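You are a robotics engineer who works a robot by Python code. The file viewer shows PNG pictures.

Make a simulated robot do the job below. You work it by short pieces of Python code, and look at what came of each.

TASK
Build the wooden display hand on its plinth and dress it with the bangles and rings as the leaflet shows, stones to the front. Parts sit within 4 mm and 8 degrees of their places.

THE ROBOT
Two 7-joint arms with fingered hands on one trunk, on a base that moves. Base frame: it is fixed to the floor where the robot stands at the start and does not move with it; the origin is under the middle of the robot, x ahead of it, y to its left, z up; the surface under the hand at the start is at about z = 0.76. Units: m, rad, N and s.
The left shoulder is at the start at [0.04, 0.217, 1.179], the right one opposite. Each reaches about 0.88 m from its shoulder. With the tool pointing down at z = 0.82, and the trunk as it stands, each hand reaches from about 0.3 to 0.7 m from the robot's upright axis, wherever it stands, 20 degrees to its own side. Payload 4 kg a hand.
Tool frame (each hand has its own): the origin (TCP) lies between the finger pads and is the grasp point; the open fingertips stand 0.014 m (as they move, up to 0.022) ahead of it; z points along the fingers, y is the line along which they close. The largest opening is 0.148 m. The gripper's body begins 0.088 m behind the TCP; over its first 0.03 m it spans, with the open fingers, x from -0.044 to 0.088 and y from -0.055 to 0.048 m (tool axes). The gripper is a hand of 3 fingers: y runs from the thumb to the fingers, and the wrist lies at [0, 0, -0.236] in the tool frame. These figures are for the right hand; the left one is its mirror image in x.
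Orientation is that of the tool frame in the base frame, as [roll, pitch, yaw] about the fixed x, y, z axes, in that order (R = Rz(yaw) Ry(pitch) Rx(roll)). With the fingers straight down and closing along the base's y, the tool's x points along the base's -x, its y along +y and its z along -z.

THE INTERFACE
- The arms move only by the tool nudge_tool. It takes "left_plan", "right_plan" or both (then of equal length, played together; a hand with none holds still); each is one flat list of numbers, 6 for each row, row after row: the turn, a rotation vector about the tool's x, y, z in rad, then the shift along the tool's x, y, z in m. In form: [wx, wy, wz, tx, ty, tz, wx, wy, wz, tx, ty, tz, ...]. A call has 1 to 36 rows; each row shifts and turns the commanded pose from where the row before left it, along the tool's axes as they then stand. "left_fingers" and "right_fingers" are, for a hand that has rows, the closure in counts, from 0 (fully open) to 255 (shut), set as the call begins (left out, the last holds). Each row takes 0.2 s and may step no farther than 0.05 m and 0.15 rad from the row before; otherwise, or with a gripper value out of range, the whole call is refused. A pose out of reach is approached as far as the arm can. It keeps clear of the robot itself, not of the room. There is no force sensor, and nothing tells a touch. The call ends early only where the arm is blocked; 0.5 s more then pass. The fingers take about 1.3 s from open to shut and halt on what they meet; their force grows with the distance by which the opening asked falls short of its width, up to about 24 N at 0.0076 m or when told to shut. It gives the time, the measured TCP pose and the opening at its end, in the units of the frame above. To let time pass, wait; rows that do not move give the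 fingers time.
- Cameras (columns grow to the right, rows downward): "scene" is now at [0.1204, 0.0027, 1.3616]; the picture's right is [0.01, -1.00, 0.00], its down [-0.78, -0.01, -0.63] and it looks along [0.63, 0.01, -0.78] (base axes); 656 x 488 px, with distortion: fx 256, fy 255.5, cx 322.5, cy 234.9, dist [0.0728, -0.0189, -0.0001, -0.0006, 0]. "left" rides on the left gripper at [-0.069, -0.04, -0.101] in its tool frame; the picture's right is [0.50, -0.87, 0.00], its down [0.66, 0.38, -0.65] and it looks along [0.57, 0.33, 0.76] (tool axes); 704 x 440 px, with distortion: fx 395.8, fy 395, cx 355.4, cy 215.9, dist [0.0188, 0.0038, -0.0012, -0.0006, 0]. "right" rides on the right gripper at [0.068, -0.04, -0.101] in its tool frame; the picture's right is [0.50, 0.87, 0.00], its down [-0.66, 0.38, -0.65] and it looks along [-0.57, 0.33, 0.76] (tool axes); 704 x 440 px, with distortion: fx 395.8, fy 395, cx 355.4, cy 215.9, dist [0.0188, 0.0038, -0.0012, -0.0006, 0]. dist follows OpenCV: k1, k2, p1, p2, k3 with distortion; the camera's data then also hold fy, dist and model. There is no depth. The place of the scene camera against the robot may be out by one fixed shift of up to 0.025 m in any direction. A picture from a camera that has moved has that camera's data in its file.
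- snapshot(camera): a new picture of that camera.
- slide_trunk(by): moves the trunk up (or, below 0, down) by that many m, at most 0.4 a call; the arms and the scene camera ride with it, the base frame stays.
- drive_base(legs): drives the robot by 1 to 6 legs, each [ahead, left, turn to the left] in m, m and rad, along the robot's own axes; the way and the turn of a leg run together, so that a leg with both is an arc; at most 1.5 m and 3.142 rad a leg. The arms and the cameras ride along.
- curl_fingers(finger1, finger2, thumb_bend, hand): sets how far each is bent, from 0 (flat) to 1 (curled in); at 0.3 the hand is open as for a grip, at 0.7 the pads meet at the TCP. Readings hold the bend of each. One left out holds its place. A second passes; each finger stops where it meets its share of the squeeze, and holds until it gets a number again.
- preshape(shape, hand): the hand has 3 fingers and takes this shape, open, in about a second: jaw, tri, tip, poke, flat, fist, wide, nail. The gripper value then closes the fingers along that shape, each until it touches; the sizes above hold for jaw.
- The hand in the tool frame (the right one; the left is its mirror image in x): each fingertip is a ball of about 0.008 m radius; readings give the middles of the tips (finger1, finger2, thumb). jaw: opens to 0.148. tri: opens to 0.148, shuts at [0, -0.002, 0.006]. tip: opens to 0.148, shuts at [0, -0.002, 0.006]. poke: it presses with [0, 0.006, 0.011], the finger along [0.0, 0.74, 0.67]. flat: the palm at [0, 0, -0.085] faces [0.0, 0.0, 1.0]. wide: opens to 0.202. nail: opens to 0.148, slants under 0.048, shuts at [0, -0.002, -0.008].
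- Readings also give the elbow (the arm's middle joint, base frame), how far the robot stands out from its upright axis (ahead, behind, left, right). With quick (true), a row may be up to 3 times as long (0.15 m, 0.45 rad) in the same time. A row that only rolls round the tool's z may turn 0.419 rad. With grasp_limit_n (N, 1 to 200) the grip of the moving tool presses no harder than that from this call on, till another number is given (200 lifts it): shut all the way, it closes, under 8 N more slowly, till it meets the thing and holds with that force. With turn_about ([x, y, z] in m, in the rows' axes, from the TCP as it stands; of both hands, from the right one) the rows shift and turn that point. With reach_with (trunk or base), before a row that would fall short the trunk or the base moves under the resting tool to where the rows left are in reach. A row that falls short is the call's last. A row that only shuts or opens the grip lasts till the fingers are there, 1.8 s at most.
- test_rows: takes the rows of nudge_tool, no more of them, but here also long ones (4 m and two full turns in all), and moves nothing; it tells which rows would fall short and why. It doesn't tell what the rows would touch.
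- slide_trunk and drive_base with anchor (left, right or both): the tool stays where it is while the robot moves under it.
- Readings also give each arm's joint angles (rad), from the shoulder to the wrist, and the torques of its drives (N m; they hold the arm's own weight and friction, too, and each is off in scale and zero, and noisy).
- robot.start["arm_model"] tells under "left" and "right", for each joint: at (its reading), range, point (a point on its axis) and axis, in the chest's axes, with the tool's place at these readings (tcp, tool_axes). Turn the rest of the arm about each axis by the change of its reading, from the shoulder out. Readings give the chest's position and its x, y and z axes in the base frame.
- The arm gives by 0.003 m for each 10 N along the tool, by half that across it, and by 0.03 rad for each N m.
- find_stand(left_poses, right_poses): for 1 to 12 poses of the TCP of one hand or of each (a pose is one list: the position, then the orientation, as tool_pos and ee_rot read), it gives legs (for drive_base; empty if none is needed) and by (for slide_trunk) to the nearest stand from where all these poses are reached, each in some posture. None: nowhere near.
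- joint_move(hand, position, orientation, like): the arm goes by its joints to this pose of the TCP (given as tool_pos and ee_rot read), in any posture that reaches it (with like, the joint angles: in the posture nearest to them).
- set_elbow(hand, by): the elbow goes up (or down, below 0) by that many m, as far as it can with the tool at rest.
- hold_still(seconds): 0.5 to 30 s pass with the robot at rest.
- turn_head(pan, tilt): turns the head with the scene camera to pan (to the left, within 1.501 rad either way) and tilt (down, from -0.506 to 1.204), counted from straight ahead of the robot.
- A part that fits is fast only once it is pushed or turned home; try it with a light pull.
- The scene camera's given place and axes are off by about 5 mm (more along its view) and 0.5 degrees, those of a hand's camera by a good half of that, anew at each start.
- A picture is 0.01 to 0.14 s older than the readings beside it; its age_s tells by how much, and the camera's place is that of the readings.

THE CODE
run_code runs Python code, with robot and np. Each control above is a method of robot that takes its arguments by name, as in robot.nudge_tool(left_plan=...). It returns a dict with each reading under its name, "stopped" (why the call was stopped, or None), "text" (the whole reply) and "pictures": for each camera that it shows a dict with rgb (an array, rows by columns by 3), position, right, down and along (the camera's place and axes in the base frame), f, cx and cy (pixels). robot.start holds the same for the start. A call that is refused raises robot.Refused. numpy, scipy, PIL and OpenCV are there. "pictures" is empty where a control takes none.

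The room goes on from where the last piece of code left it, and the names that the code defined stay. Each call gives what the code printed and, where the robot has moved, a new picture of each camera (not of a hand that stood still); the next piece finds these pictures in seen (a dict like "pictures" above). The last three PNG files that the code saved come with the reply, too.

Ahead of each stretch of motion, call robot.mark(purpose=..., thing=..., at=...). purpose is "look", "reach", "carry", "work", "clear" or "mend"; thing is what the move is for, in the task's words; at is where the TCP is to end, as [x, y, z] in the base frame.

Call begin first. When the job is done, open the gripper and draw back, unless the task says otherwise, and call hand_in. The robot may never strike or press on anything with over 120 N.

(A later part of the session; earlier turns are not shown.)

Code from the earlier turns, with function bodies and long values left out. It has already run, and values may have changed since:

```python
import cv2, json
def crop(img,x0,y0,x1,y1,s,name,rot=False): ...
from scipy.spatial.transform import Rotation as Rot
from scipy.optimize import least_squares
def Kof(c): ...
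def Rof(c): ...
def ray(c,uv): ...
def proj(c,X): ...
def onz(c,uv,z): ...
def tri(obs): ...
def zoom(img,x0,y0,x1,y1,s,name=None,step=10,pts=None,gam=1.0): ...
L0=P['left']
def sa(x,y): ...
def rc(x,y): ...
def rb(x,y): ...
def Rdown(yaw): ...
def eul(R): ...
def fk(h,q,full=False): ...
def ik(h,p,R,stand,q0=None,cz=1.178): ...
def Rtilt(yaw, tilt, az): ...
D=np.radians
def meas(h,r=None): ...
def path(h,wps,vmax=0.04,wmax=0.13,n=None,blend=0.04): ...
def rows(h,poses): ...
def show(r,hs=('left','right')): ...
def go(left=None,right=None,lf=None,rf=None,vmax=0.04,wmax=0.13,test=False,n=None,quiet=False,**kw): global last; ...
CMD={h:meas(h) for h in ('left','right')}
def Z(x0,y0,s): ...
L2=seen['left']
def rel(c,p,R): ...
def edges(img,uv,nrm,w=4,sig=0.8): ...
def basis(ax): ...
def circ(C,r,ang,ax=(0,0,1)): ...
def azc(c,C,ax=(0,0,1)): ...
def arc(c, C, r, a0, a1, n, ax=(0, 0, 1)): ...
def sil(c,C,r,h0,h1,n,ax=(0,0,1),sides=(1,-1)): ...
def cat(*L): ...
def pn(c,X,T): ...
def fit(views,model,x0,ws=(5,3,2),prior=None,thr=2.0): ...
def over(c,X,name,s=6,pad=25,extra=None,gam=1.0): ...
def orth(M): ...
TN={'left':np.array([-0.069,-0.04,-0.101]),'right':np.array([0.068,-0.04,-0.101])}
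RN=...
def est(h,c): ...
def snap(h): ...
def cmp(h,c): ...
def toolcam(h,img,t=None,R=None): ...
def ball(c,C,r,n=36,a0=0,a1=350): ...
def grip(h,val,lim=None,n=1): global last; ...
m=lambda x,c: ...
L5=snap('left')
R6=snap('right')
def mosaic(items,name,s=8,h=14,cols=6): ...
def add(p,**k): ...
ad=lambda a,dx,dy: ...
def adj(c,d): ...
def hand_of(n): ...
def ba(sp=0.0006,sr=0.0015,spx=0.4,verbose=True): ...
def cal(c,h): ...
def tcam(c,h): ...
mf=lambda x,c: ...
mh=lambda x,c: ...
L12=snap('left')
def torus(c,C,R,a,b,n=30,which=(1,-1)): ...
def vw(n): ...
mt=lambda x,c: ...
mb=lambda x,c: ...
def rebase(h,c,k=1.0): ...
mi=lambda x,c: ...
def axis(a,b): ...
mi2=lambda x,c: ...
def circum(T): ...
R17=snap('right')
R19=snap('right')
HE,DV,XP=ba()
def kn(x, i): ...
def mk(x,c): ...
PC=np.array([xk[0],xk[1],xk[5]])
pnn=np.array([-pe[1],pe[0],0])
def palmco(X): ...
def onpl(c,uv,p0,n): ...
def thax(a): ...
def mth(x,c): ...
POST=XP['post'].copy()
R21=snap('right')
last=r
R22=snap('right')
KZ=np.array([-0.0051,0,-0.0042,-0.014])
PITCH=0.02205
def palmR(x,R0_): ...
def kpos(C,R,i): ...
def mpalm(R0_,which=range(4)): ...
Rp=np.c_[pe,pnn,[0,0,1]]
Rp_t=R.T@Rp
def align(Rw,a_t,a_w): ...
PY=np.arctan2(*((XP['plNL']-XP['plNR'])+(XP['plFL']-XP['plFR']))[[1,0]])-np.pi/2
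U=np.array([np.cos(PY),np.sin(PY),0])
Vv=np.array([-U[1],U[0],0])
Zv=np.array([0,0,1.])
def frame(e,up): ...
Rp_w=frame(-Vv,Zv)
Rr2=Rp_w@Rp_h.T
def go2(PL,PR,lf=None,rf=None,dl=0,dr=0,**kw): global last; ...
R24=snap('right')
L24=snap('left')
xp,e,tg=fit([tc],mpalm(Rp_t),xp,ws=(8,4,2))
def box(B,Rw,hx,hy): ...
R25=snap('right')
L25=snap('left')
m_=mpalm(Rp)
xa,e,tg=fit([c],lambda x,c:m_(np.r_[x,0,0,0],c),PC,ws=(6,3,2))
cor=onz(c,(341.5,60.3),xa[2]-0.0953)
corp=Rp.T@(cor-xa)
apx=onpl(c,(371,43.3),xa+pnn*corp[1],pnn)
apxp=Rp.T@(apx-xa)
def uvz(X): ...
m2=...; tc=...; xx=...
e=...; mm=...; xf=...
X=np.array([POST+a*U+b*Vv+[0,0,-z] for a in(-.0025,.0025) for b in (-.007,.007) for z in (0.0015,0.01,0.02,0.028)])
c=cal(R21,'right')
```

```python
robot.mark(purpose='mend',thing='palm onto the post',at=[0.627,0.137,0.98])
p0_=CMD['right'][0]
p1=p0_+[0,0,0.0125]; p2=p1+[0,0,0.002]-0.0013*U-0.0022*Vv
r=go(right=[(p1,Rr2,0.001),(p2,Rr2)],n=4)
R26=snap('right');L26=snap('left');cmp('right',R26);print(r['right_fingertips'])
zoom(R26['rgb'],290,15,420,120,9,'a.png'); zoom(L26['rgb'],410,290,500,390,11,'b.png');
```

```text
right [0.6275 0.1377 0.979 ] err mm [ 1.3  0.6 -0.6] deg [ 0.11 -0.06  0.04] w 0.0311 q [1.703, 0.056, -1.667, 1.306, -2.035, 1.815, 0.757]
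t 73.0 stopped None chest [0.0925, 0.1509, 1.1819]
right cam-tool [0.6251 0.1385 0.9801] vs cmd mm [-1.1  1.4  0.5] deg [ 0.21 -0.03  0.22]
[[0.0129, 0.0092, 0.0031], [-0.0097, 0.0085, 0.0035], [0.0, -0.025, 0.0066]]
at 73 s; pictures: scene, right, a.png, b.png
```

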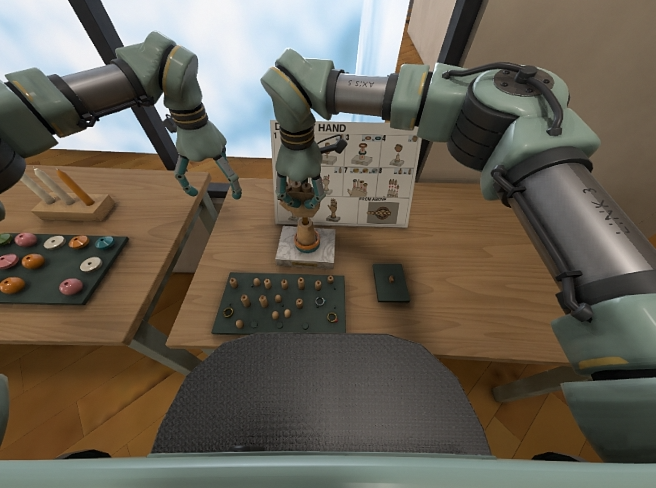

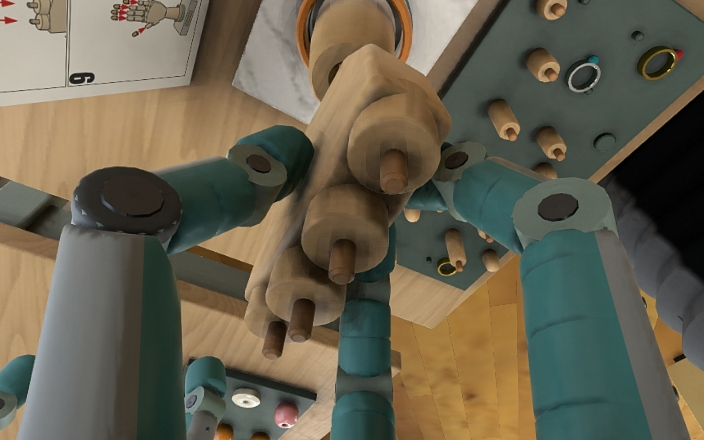

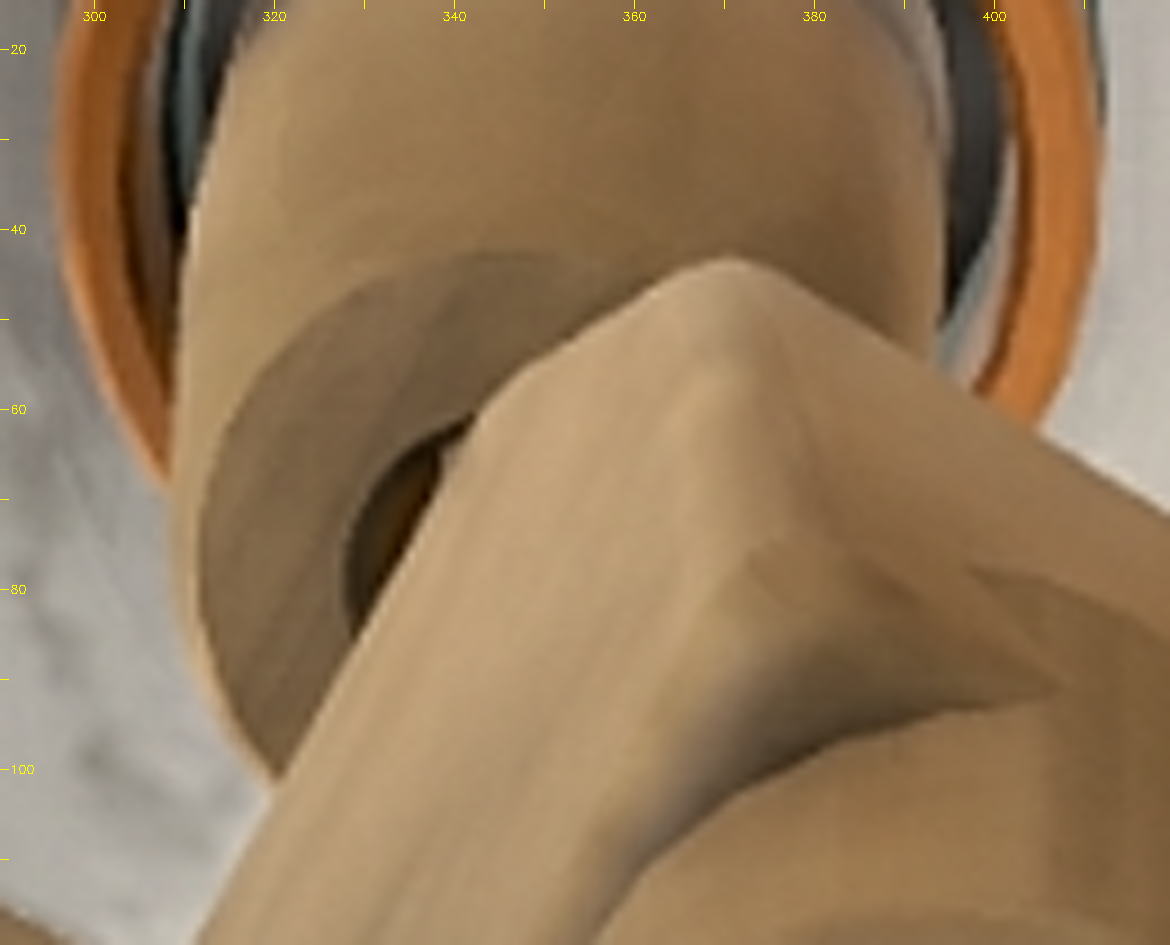

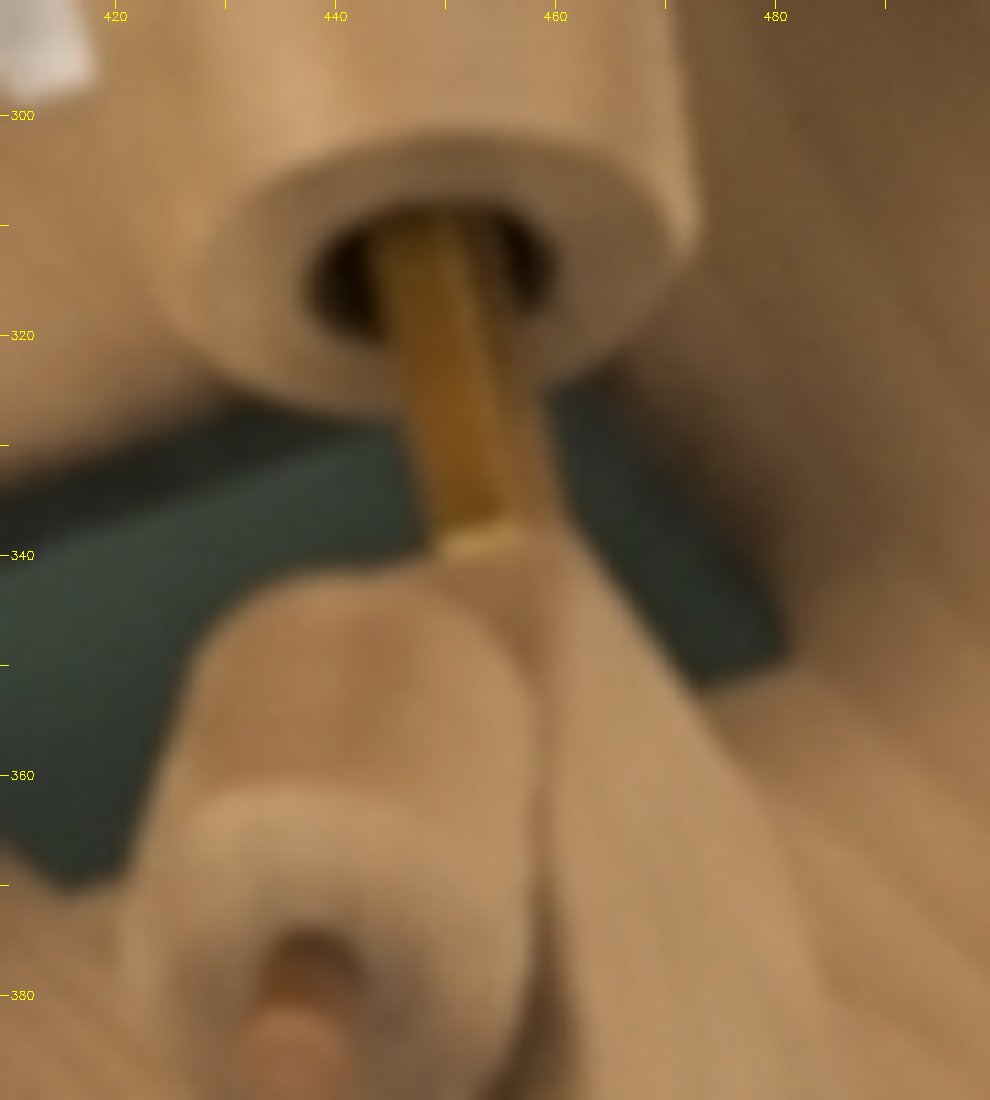

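```python
mosaic([('21 lit',R21,(406.3,173)),('21 ring',R21,(357,264)),('21 mid',R21,(314.5,328)),('21 idx',R21,(283.5,349)),
('26 lit',R26,(394,184)),('26 ring',R26,(340.5,276)),('26 mid',R26,(298.5,337)),('26 idx',R26,(271.5,355))],'a.png',s=9,h=16,cols=4)
c=cal(R26,'right'); mm=lambda x,c:cat(arc(c,[x[0],x[1],0.885],0.0185,-8,105,20),arc(c,[x[0],x[1],0.885],0.0095,25,100,8))
xf,e,tg=fit([c],mm,(POST-0.002*U-0.001*Vv)[:2],ws=(4,2)); over(c,mm(xf,c)[0],'b.png')
print('forearm top',uvz([xf[0],xf[1],0.884]),e,'corner',uvz(onz(c,(345.2,57.3),0.9185)))
```

```text
forearm top [ -2.2527  -0.5582 -28.4913] 0.36231935909855006 corner [  7.9475 -20.5479   6.0087]
at 73 s; pictures: a.png, b.png
```

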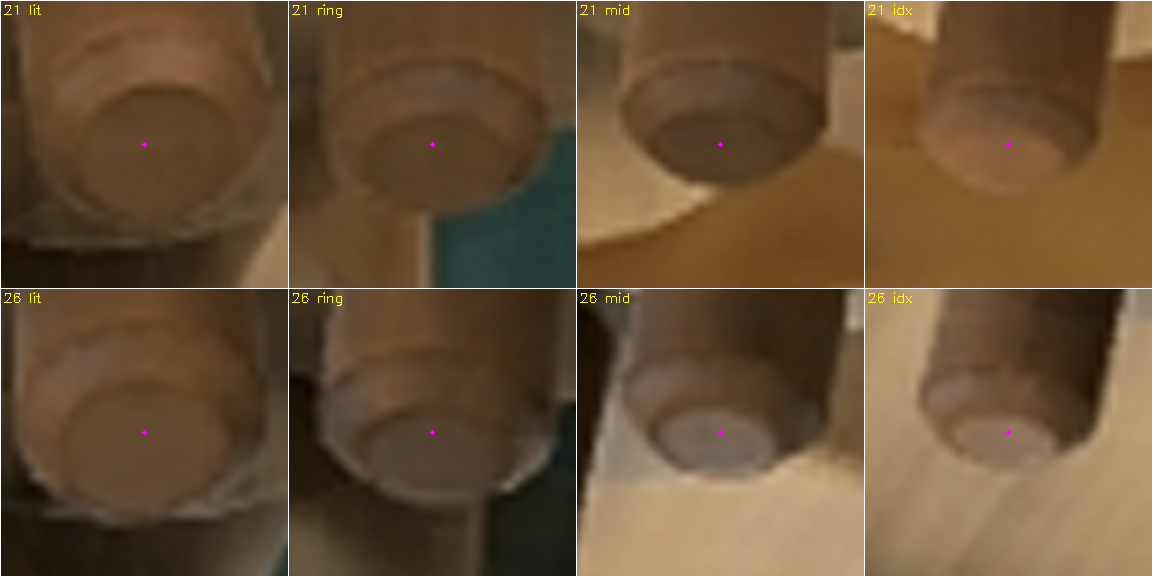

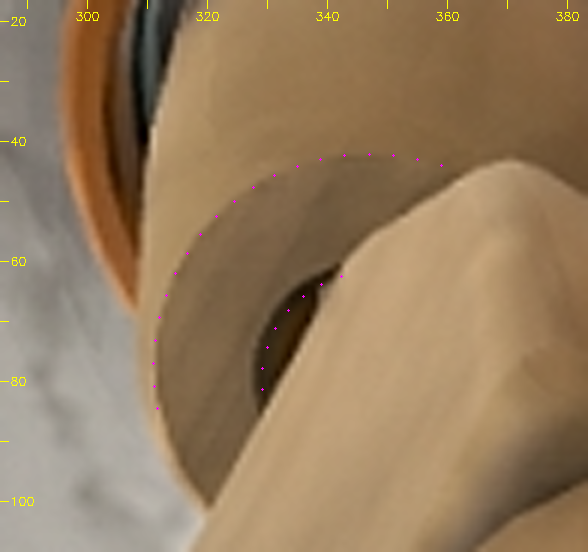

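```python
o21=np.array([(407.2,174.3),(357.2,266.0),(314.4,328.4),(283.0,350.2),(341.5,60.3),(371,43.3),(422,73),(455.5,113)])
o26=np.array([(394.2,186.0),(339.8,278.3),(298.2,338.0),(270.8,355.9),(345.2,57.3),(371,42.8),(424,74),(451.5,122)])
c=cal(R21,'right')
Pm=np.array([[(i-1.5)*PITCH,0,KZ[i]+0.009] for i in (3,2,1,0)])
s=least_squares(lambda x:np.r_[(proj(c,x[:3]+Pm@(Rot.from_rotvec([0,0,x[3]]).as_matrix()@Rp).T)-o21[:4]).ravel(),(x[:3]-PC)/0.001*0.5],np.r_[PC,0],x_scale=1e-3); print(s.x,s.fun)
C21=s.x[:3];R21p=Rot.from_rotvec([0,0,s.x[3]]).as_matrix()@Rp
Q=[R21p.T@(onpl(c,o21[i],C21+Pm[i][2]*Zv,Zv)-C21) for i in range(4)]
Q+=[R21p.T@(onz(c,o21[4],C21[2]-0.0953)-C21),R21p.T@(onz(c,o21[5],C21[2]-0.058)-C21),R21p.T@(onz(c,o21[6],C21[2]-0.058)-C21),R21p.T@(onz(c,o21[7],C21[2]-0.027)-C21)]
Q=np.array(Q);print(Q*1e3)
c=cal(R26,'right'); wts=np.array([1,1,1,1,1,.7,.4,.3])[:,None]
s=least_squares(lambda x:((proj(c,x[:3]+Q@palmR(x,Rp_w).T)-o26)*wts).ravel(),np.r_[POST+[0,0,0.101],0,0,0],x_scale=1e-3); print(s.fun)
Rw=palmR(s.x,Rp_w); print('foot',uvz(s.x[:3]+Rw@[0,0,-0.0953]),'up (u,v) deg',np.degrees([Rw[:,2]@U,Rw[:,2]@Vv]),'yaw',np.degrees(Rw[:,0]@U))
```

```text
[ 0.5076 -0.079   0.868  -0.0021] [-0.068   0.1782  0.031  -0.1452 -0.1302 -0.1526  0.0697  0.0432  0.3688 -0.8182  0.814 ]
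[[ 33.1218   0.0143  -5.    ]
 [ 10.9778  -0.0189   4.8   ]
 [-11.0699  -0.0591   9.    ]
 [-33.0632   0.0274   3.9   ]
 [ 18.7206  11.64   -95.3   ]
 [ 39.5511  11.5887 -58.    ]
 [ 39.9292  -7.145  -58.    ]
 [ 43.4817 -10.3609 -27.    ]]
[-0.347   0.0562  0.8296  0.1097 -0.0747  0.1871 -0.4183 -0.3016  0.427   0.0773 -0.585  -0.0449 -0.1232  0.1151  0.1458 -0.579 ]
foot [-3.5867 -2.5909  7.3884] up (u,v) deg [-0.2737  2.4957] yaw -0.10784448451080082
at 73 s; pictures: none, as the robot has not moved
```

```python
def seg(A,B,n): A=np.array(A);B=np.array(B); X=A+np.linspace(0,1,n)[:,None]*(B-A); return X,np.tile((B-A)/np.linalg.norm(B-A),(n,1))
PLZ=0.7941
def plm(parts):
    def m(x,c):
        u=np.array([np.cos(PY+x[3]),np.sin(PY+x[3]),0]);v=np.array([-u[1],u[0],0]);C=np.array(x[:3])
        return cat(*[seg(C+a[0]*u+a[1]*v,C+b[0]*u+b[1]*v,n) for a,b,n in parts])
    return m
P0=np.r_[POST[:2],PLZ,0]
m_=plm([((.06,.078),(.06,0.0),14),((.058,.08),(0.015,.08),10),((-.06,-.02),(-.06,0.02),10)])
for nm,cc in (('R17',R17),('R19',R19),('R24',R24),('R25',R25),('R26',R26)):
    c=cal(cc,'right')
    mm=m_ if nm in('R24','R25','R26') else plm([((.06,.0),(.06,-0.05),10),((.058,.08),(0.03,.08),8),((-.06,-.075),(-.06,-0.03),10),((-.058,-.08),(-0.03,-.08),8)])
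    xx,e,tg=fit([c],mm,P0,ws=(7,3,2),prior=lambda y:np.r_[(y[2]-PLZ)/0.002,y[3]/0.004]); print(nm,uvz(xx[:3]+[0,0,POST[2]-PLZ]),np.degrees(xx[3]),e)
    if nm in('R19','R26'): over(c,mm(xx,c)[0],nm+'.png',s=4)
c=cal(R26,'right'); Pq=xx[:3]+[0,0,POST[2]-PLZ]
X=np.array([Pq+a*U+b*Vv+[0,0,-z] for a in(-.0025,.0025) for b in (-.007,.007) for z in np.arange(0.002,0.04,0.003)])
over(c,X,'a.png',s=14,pad=15,gam=0.6);
```

```text
R17 [-0.3421 -0.9345  0.8477] -0.014901133970753658 0.06946807427241083
R19 [-0.664  -0.8161  1.443 ] -0.04878721820197582 0.13881323904181517
R24 [-0.6244 -2.063   0.5772] -0.02353541773640327 0.14890468675940388
R25 [-2.1486 -1.7956 -0.1511] -0.02219757580439647 0.08583578144589384
R26 [-0.7977 -0.9867  0.0075] 0.012041796696236048 0.08580063111574929
at 73 s; pictures: R19.png, R26.png, a.png
```

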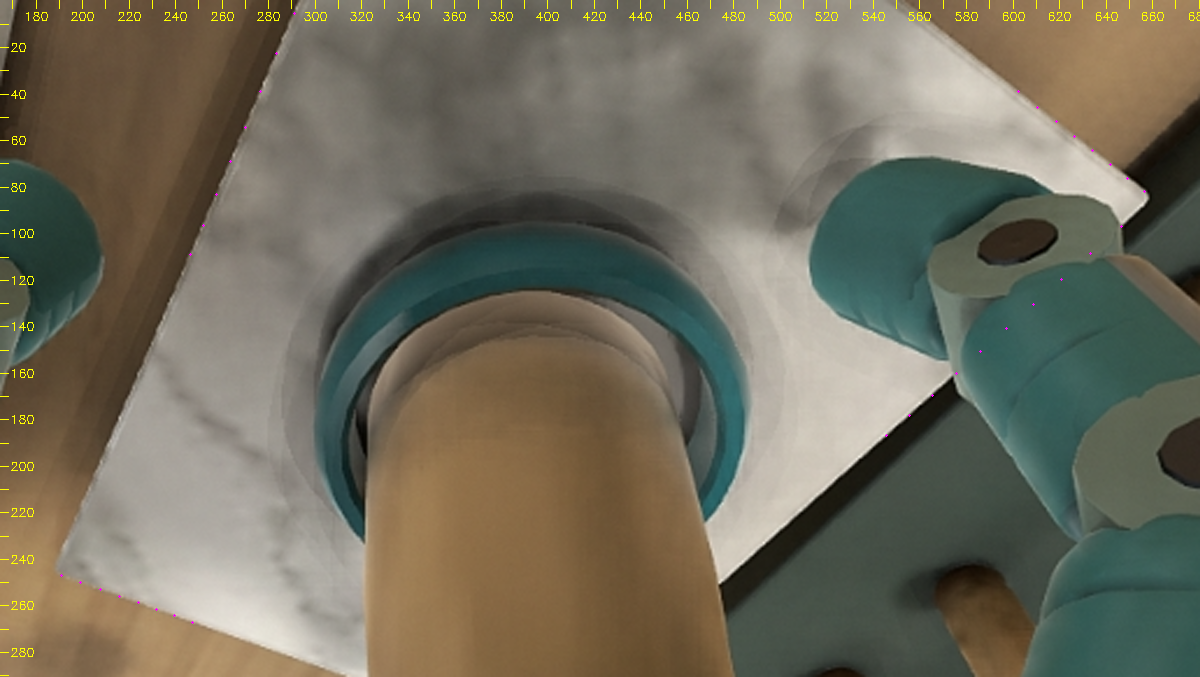

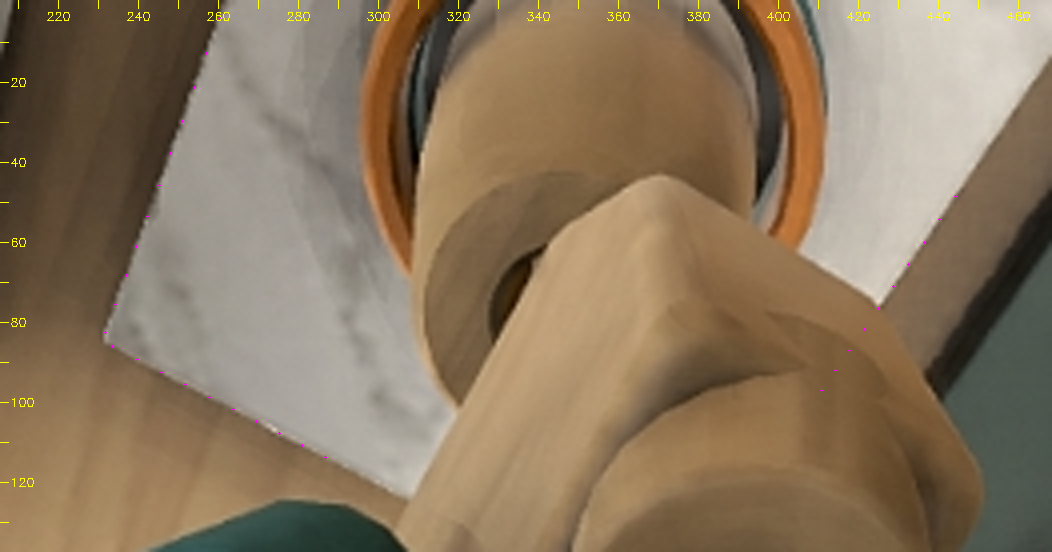

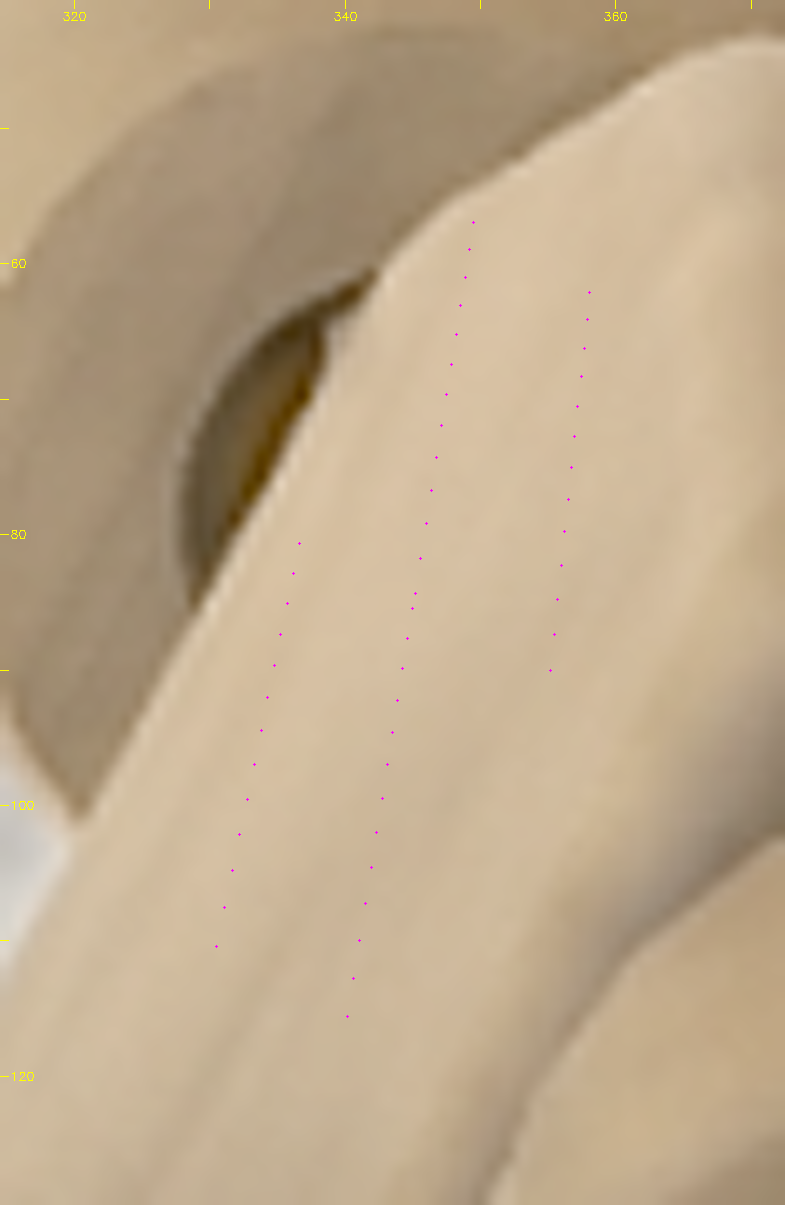

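```python
p,R=est('right',R26); Fw=s.x[:3]+Rw@[0,0,-0.0953]
foot=R.T@(Fw-p); Rp_h=R.T@Rw
dR=Rp_w@Rw.T
pc,Rc=CMD['right']; Rr3=dR@Rc
p3=pc+Rc@foot-Rr3@foot+0.0026*U+0.0012*Vv-[0,0,0.002]
r=go(right=[(p3,Rr3)],n=3)
R27=snap('right');L27=snap('left');cmp('right',R27)
def track(c0,c1,pts,h=9,s=8):
    out=[]
    for u,v in pts:
        g=lambda c:cv2.cvtColor(c['rgb'],cv2.COLOR_RGB2GRAY).astype(np.float32)
        T=cv2.getRectSubPix(g(c0),(2*h+1,2*h+1),(float(u),float(v))); I=cv2.getRectSubPix(g(c1),(2*(h+s)+1,)*2,(float(u),float(v)))
        M=cv2.matchTemplate(I,T,cv2.TM_CCOEFF_NORMED); j,i=np.unravel_index(M.argmax(),M.shape)
        i=min(max(i,1),2*s-1);j=min(max(j,1),2*s-1)
        dx=0.5*(M[j,i-1]-M[j,i+1])/(M[j,i-1]-2*M[j,i]+M[j,i+1]); dy=0.5*(M[j-1,i]-M[j+1,i])/(M[j-1,i]-2*M[j,i]+M[j+1,i])
        out.append((i-s+dx,j-s+dy,M[j,i]))
    return np.array(out)
tk=track(R26,R27,o26);print(tk)
def palm_check(cc,o):
    c=cal(cc,'right')
    s=least_squares(lambda x:((proj(c,x[:3]+Q@palmR(x,Rp_w).T)-o)*wts).ravel(),np.r_[POST+[0,0,0.101],0,0,0],x_scale=1e-3)
    Rw=palmR(s.x,Rp_w); F=s.x[:3]+Rw@[0,0,-0.0953]
    xx,e,tg=fit([c],m_,P0,ws=(7,3,2),prior=lambda y:np.r_[(y[2]-PLZ)/0.002,y[3]/0.004])
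    print('foot-post',uvz(F)-uvz(xx[:3]+[0,0,POST[2]-PLZ]),'post',uvz(xx[:3]+[0,0,POST[2]-PLZ]),e,'up deg',np.degrees([Rw[:,2]@U,Rw[:,2]@Vv]),'yaw',np.degrees(Rw[:,0]@U))
palm_check(R27,o26+np.median(tk[:4,:2],0)*0.8)
zoom(R27['rgb'],290,15,420,120,9,'a.png'); zoom(L27['rgb'],410,290,500,390,11,'b.png');
```

```text
right [0.629  0.1374 0.977 ] err mm [ 0.2  2.3 -0.7] deg [-0.15  0.27  0.02] w 0.0311 q [1.686, 0.082, -1.648, 1.319, -2.032, 1.791, 0.761]
t 73.9 stopped None chest [0.0926, 0.1508, 1.1819]
right cam-tool [0.6265 0.1355 0.9788] vs cmd mm [-2.3  0.4  1.1] deg [-0.09  0.22 -0.08]
[[-0.012   0.151   0.9812]
 [-0.0048  0.0529  0.9853]
 [-0.0466 -0.0852  0.9969]
 [ 1.1342 -2.0763  0.8964]
 [ 0.0519  0.0172  0.9509]
 [ 0.1018 -0.0176  0.9904]
 [ 1.9432  1.343   0.9805]
 [-0.2821  0.1652  0.8931]]
foot-post [-0.6069 -1.6414  4.882 ] post [-1.6349 -1.3635  1.1338] 0.10559497458041564 up deg [0.2014 0.3415] yaw -0.2936464028964791
at 74 s; pictures: scene, a.png, b.png
```

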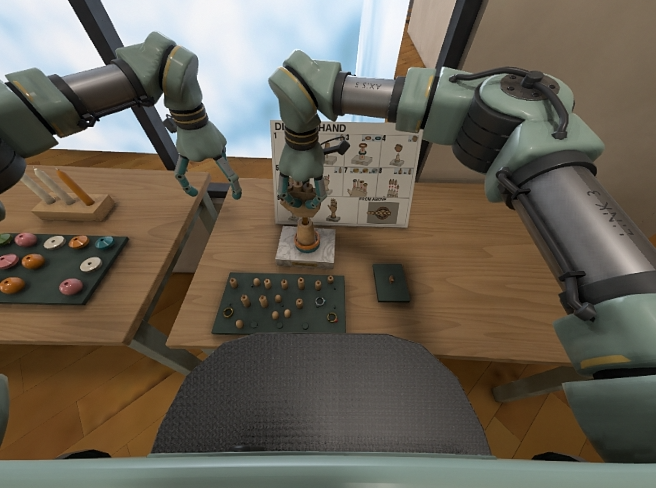

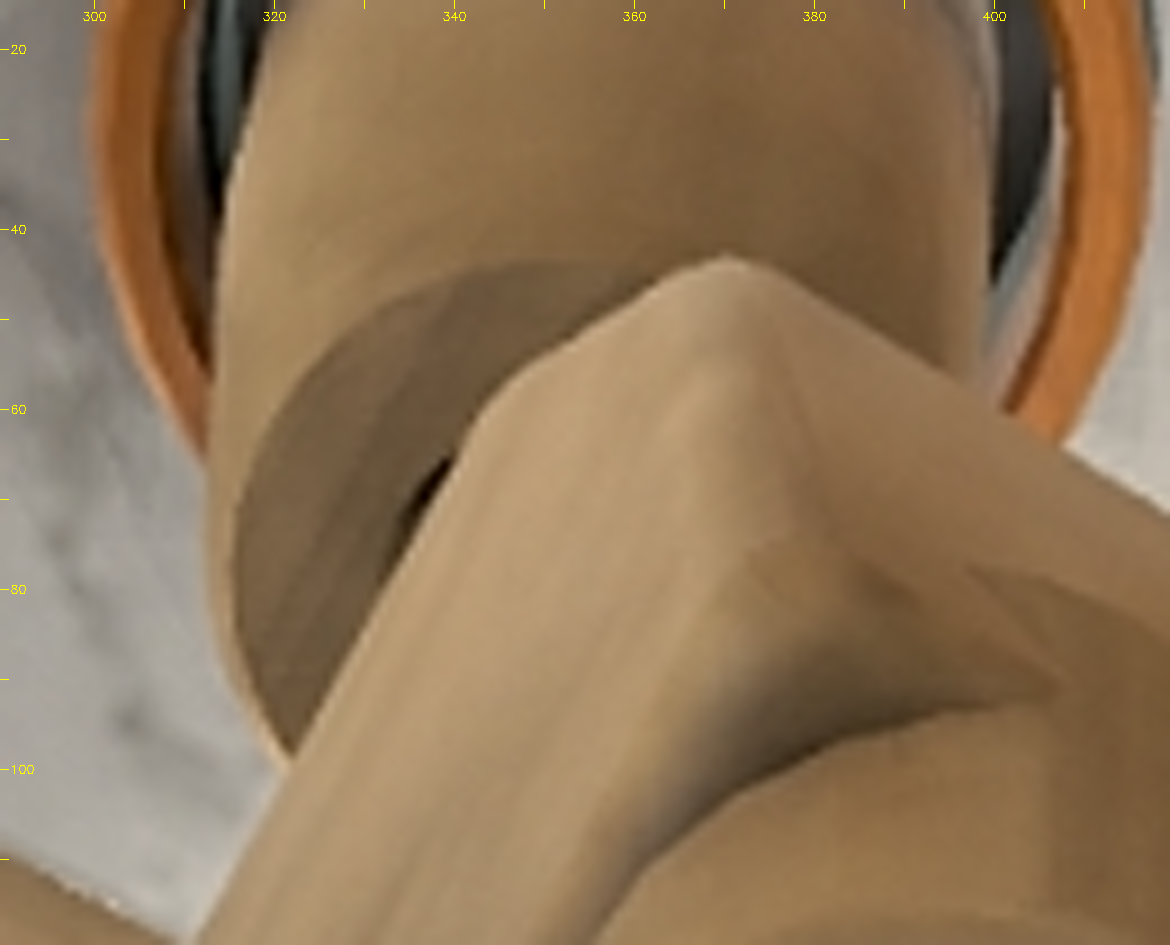

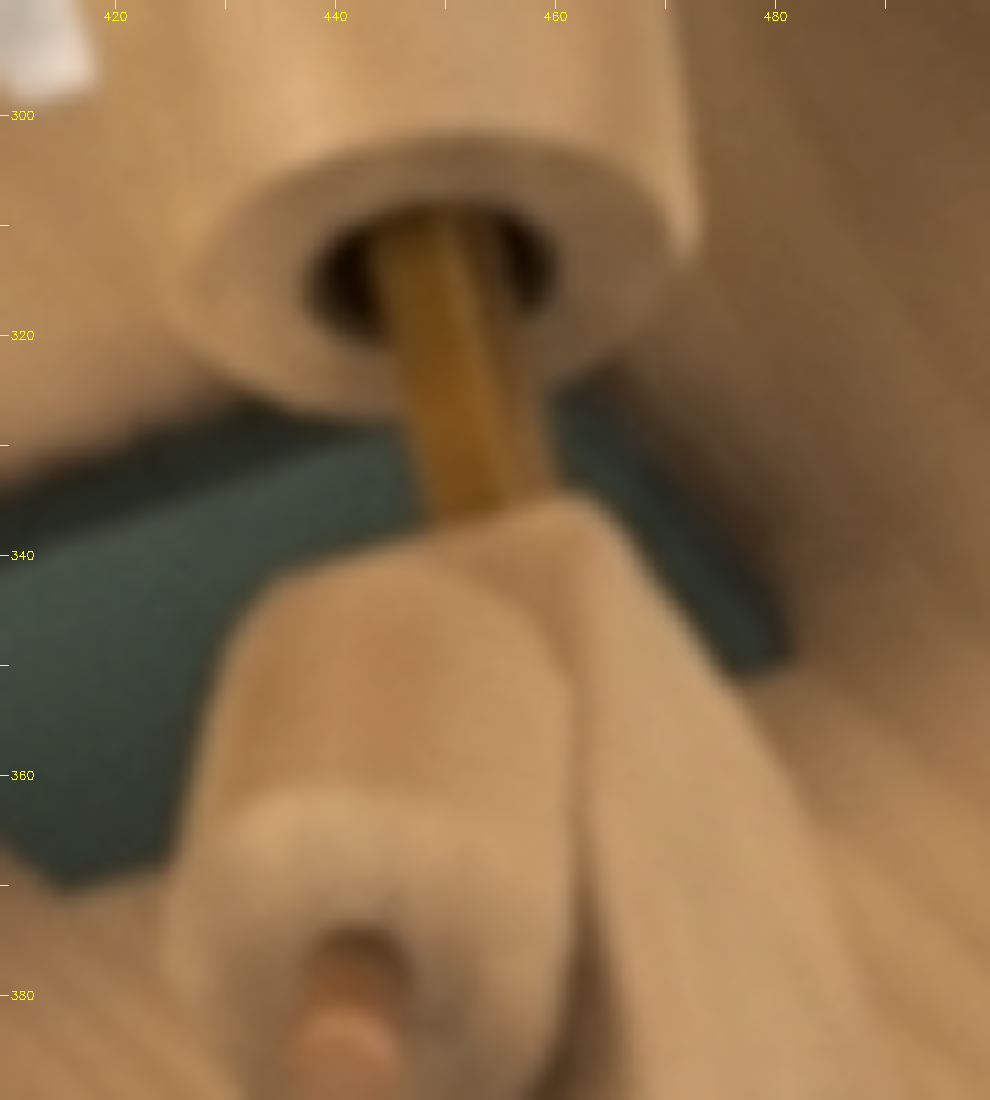

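```python
robot.mark(purpose='carry',thing='palm onto the post',at=[0.628,0.136,0.945])
p4=CMD['right'][0]+0.0011*Vv
r=go(right=[(p4-[0,0,0.001],Rr3,0.001),(p4-[0,0,0.0095],Rr3)],n=5)
R28=snap('right');L28=snap('left');cmp('right',R28)
tk=track(R27,R28,o26);print(tk)
palm_check(R28,o26+tk[[0,1,2,2,4,5,5,0],:2])
zoom(L28['rgb'],410,290,500,390,11,'b.png');
```

```text
right [0.6295 0.1373 0.9672] err mm [ 0.5  1.1 -1. ] deg [-0.11  0.2   0.07] w 0.0311 q [1.667, 0.08, -1.651, 1.316, -2.039, 1.773, 0.768]
t 75.3 stopped None chest [0.0926, 0.1509, 1.1819]
right cam-tool [0.6286 0.1364 0.9684] vs cmd mm [-0.4  0.2  0.2] deg [-0.05  0.11  0.04]
[[-0.1168  0.1571  0.9745]
 [-0.0571  0.1201  0.9914]
 [ 0.0593  0.0314  0.9986]
 [-0.7191  1.3372  0.8899]
 [-0.2121 -0.236   0.9748]
 [-0.2202 -0.1699  0.9905]
 [ 3.9292  3.7155  0.9332]
 [-0.22    0.4276  0.9566]]
foot-post [ 0.0898  0.0654 -4.9749] post [-0.1945 -1.7438  0.5227] 0.06611739494520186 up deg [0.0303 0.3311] yaw -0.15035828168873633
at 75 s; pictures: scene, right, b.png
```

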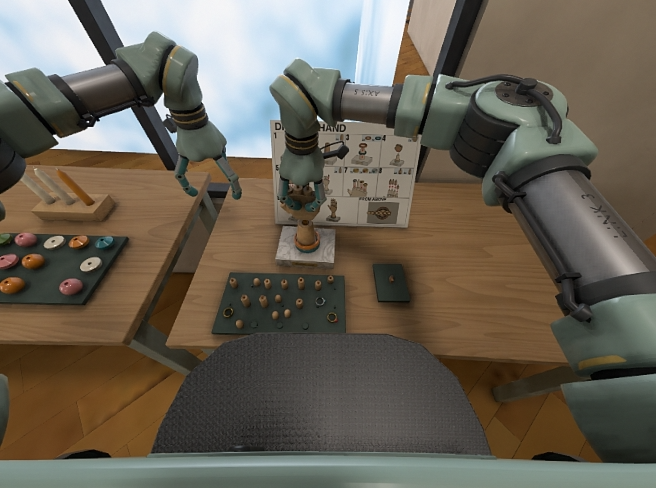

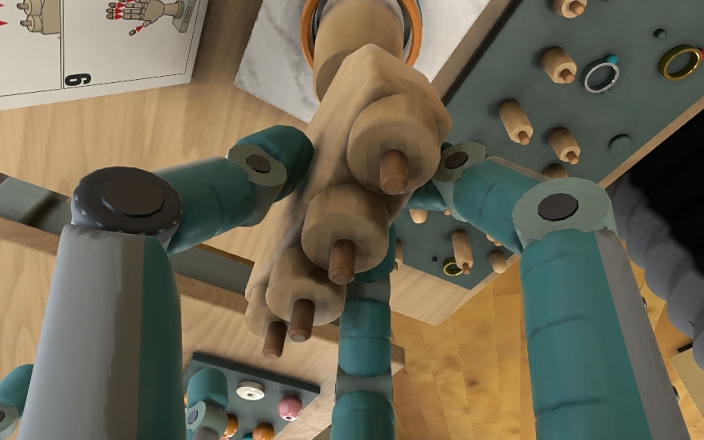

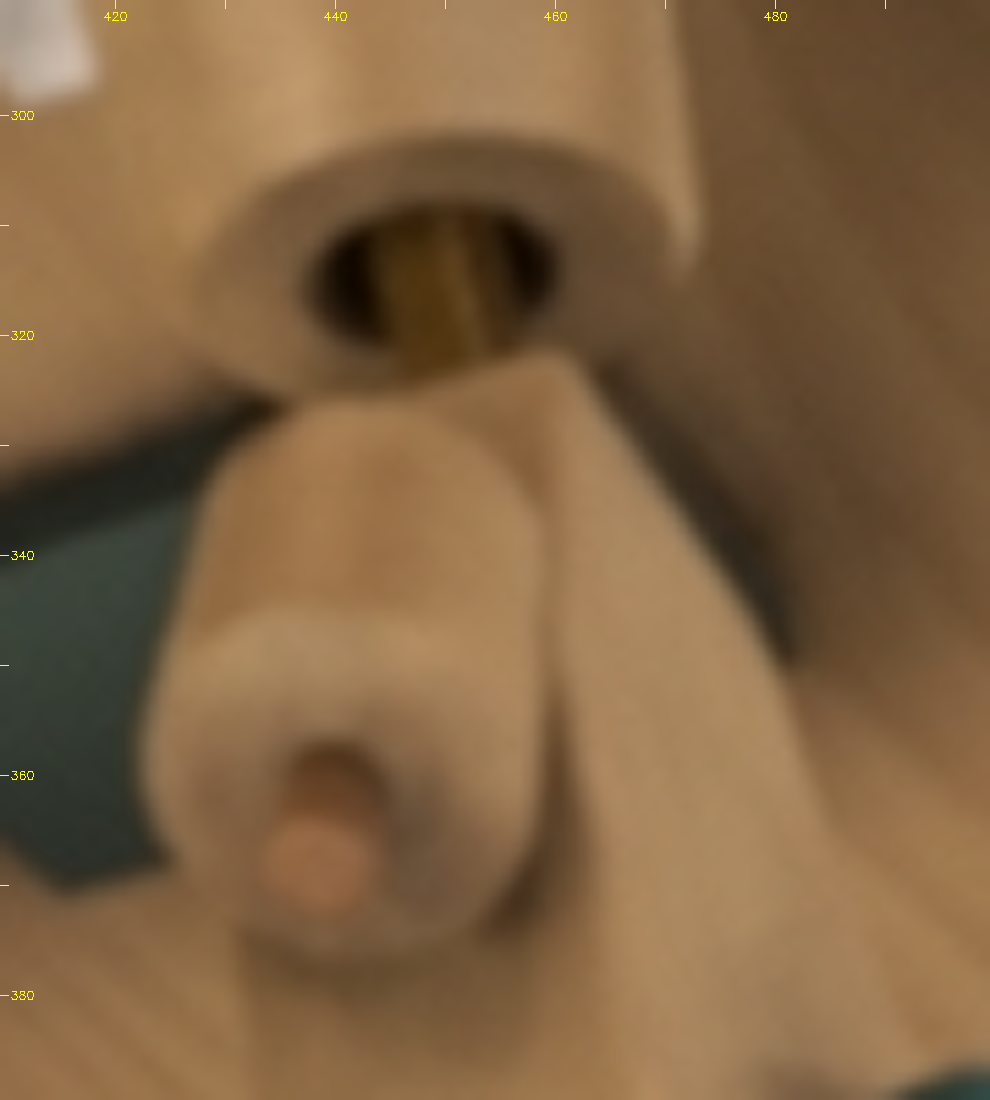

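```python
r=go(right=[(CMD['right'][0]-[0,0,0.024],Rr3)],n=6)
R29=snap('right');L29=snap('left');cmp('right',R29)
tk=track(R28,R29,o26);print(tk)
palm_check(R29,o26+tk[[0,1,2,2,4,5,5,0],:2])
zoom(L29['rgb'],400,260,500,390,9,'b.png');
```

```text
right [0.6305 0.1371 0.9446] err mm [1.5 0.9 0.4] deg [ 0.06  0.17 -0.1 ] w 0.0311 q [1.63, 0.079, -1.662, 1.318, -2.058, 1.742, 0.787]
t 76.7 stopped None chest [0.0922, 0.1507, 1.182]
right cam-tool [0.6277 0.1365 0.9471] vs cmd mm [-1.3  0.3  2.9] deg [0.05 0.07 0.  ]
[[-0.2176  0.2393  0.9356]
 [-0.1237  0.4884  0.9537]
 [ 2.9214  7.8182  0.8738]
 [ 0.0264  0.2763  0.9602]
 [ 0.7575 -1.1807  0.9835]
 [-0.0266 -0.3501  0.9797]
 [ 5.9323 12.6557  0.8414]
 [ 0.5635  3.2842  0.8394]]
foot-post [ -0.9659  -0.7618 -23.8548] post [-0.7594 -1.8635  0.4766] 0.07579710744204336 up deg [ 0.4996 -0.1156] yaw 1.537895524404392
at 77 s; pictures: scene, right, b.png
```

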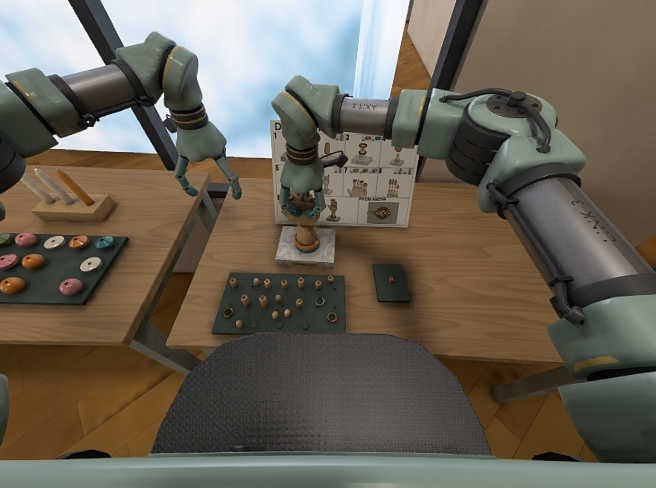

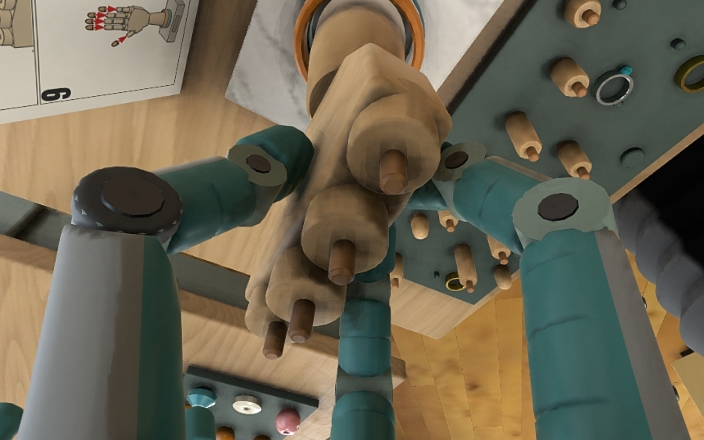

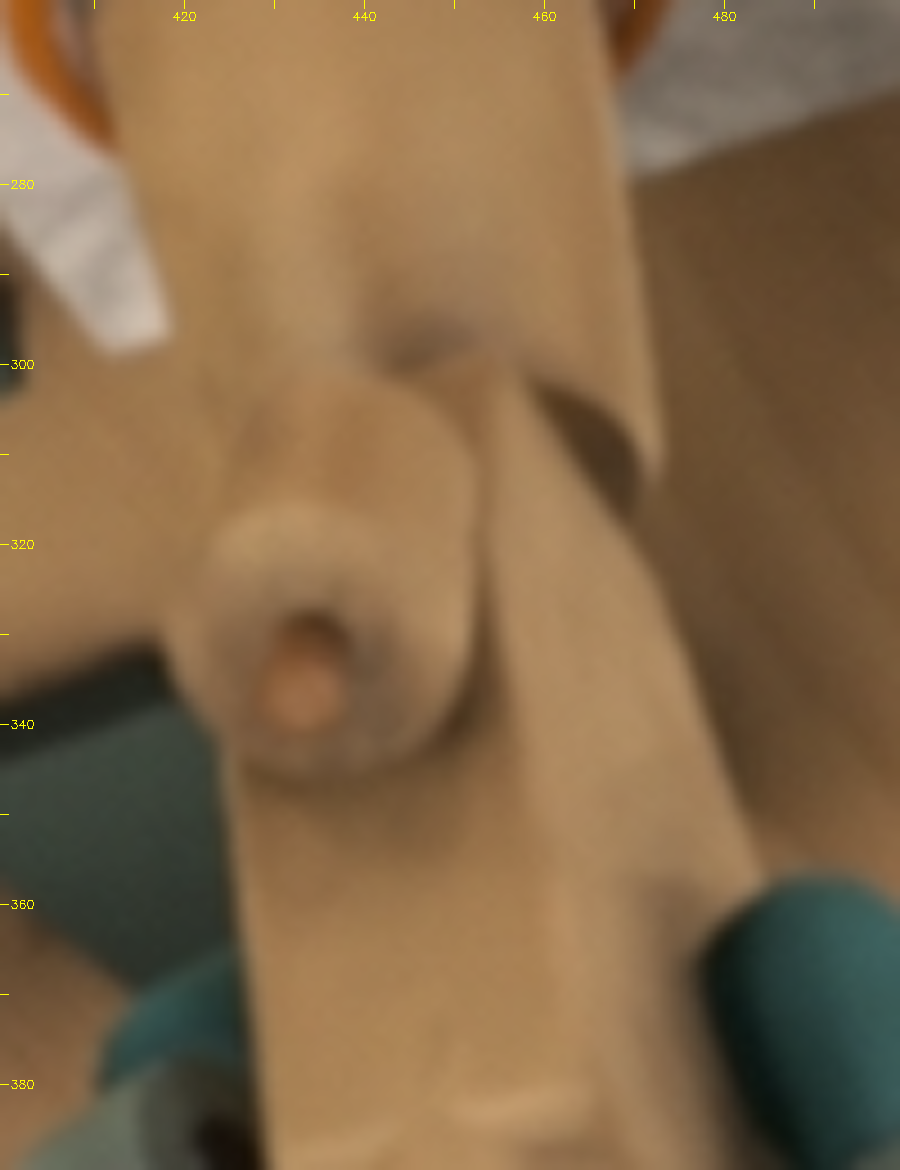

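```python
def pins(h,cc,fing,uvs,offs=(0.008,0.0095)):
    tc=tcam(cc,h); sg=-1 if h=='left' else 1
    er=np.array([0,-1.,0]) if fing=='thumb' else np.array([sg*0.866,0.5,0])
    n=np.cross([0,0,1.],er); n*=np.sign(n@tc['position'])
    return [np.round([X@er*1e3,X[2]*1e3],1).tolist() for X in [onpl(tc,uv,n*o,n) for uv,o in zip(uvs,offs)]]
print('82',pins('left',L0,'thumb',[(644,67),(655,173)]))
print('45',pins('left',L2,'thumb',[(510,127),(649,173)]),pins('left',L2,'f',[(157,105),(53,174)]))
print('27',pins('left',L5,'thumb',[(461,146),(592,177)]),pins('left',L5,'f',[(218,128),(116,181)]))
print('25/15',pins('right',R22,'thumb',[(262,163),(133,197)]),pins('right',R22,'f',[(453,166),(555,210)]))
def lookpose(h,cpos,az,down):
    al=np.array([np.cos(az)*np.cos(down),np.sin(az)*np.cos(down),-np.sin(down)])
    rt=np.array([-np.sin(az),np.cos(az),0]); dn=np.cross(al,rt)
    R=np.c_[rt,dn,al]@RN[h].T; return np.array(cpos)-R@TN[h],R
st=tuple(last['robot x, y, heading']); qR=last['right_joint angles']
for ph,dist in ((240,0.39),(235,0.39),(245,0.37)):
  for off in (-13,13):
    for dn in (14,5):
        az=PY+D(ph); cp=POST+dist*np.array([np.cos(az),np.sin(az),0]); cp[2]=1.04
        p,R=lookpose('right',cp,az+np.pi+D(off),D(dn)); q,e=ik('right',p,R,st,q0=qR)
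        tips=[p+R@t for t in np.array([[.048,.028,.006],[-.048,.028,.006],[0,-.056,.006]])]
        print(ph,off,dn,p,q,round(e,4),'f2',tips[1],'dS',np.round(min(np.linalg.norm((t-XP['S'])[:2]) for t in tips),3))
```

```text
82 [[80.2, -15.9], [66.2, -47.8]]
45 [[51.3, -15.3], [65.5, -47.4]] [[58.0, -10.3], [62.9, -45.5]]
27 [[39.1, -13.9], [58.3, -43.4]] [[43.3, -8.3], [54.4, -41.7]]
25/15 [[34.6, -10.1], [55.1, -39.6]] [[32.9, -10.2], [48.6, -39.4]]
240 -13 14 [ 0.4829 -0.0868  1.0029] [ 1.5647  1.1706 -1.4952  2.4526 -2.2109  1.2929  2.3413] 0.0 f2 [ 0.522  -0.0575  1.0301] dS 0.14
240 -13 5 [ 0.4863 -0.0843  1.0226] [ 1.5511  1.2489 -1.49    2.4633 -2.1982  1.0988  2.3744] 0.0079 f2 [ 0.5216 -0.0579  1.057 ] dS 0.14
240 13 14 [ 0.4407 -0.0513  1.0029] [ 1.5046  1.1728 -1.4235  2.4327 -1.8914  1.217   1.8251] 0.0 f2 [ 0.463  -0.0078  1.0301] dS 0.106
240 13 5 [ 0.4427 -0.0475  1.0226] [ 1.4797  1.2576 -1.4125  2.4405 -1.783   1.0165  1.7952] 0.0 f2 [ 0.4627 -0.0083  1.057 ] dS 0.107
235 -13 14 [ 0.464  -0.0725  1.0029] [ 1.5572  1.1216 -1.4629  2.4633 -2.2413  1.3755  2.4373] 0.0231 f2 [ 0.5055 -0.0467  1.0301] dS 0.13
235 -13 5 [ 0.4677 -0.0703  1.0226] [ 1.5737  1.2066 -1.4892  2.4633 -2.2171  1.1638  2.4583] 0.0357 f2 [ 0.5051 -0.047   1.057 ] dS 0.13
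235 13 14 [ 0.4251 -0.0334  1.0029] [ 1.5499  1.1294 -1.467   2.4633 -1.943   1.2165  1.9919] 0.0187 f2 [0.4511 0.008  1.0301] dS 0.101
235 13 5 [ 0.4274 -0.0298  1.0226] [ 1.572   1.2234 -1.512   2.4633 -1.8366  0.9889  1.9563] 0.0229 f2 [0.4508 0.0075 1.057 ] dS 0.102
245 -13 14 [ 0.5145 -0.0832  1.0029] [ 1.5265  1.1162 -1.455   2.3107 -2.112   1.2597  2.1547] 0.0 f2 [ 0.5509 -0.0506  1.0301] dS 0.136
245 -13 5 [ 0.5177 -0.0803  1.0226] [ 1.4952  1.1922 -1.4322  2.3533 -2.1108  1.0726  2.2166] 0.0 f2 [ 0.5505 -0.0509  1.057 ] dS 0.137
245 13 14 [ 0.4694 -0.0514  1.0029] [ 1.4667  1.1132 -1.381   2.2897 -1.8095  1.2548  1.6141] 0.0 f2 [ 0.4878 -0.0062  1.0301] dS 0.094
245 13 5 [ 0.471  -0.0475  1.0226] [ 1.4204  1.1857 -1.3417  2.2927 -1.6767  1.0795  1.567 ] 0.0 f2 [ 0.4876 -0.0067  1.057 ] dS 0.094
at 77 s; pictures: none, as the robot has not moved
```

```python
zoom(R29['rgb'],490,0,704,190,5.5,'a.png')
zoom(L12['rgb'],90,220,310,420,5.5,'b.png')
zoom(L24['rgb'],130,130,345,345,5.5,'c.png');
```

```text
at 77 s; pictures: a.png, b.png, c.png
```

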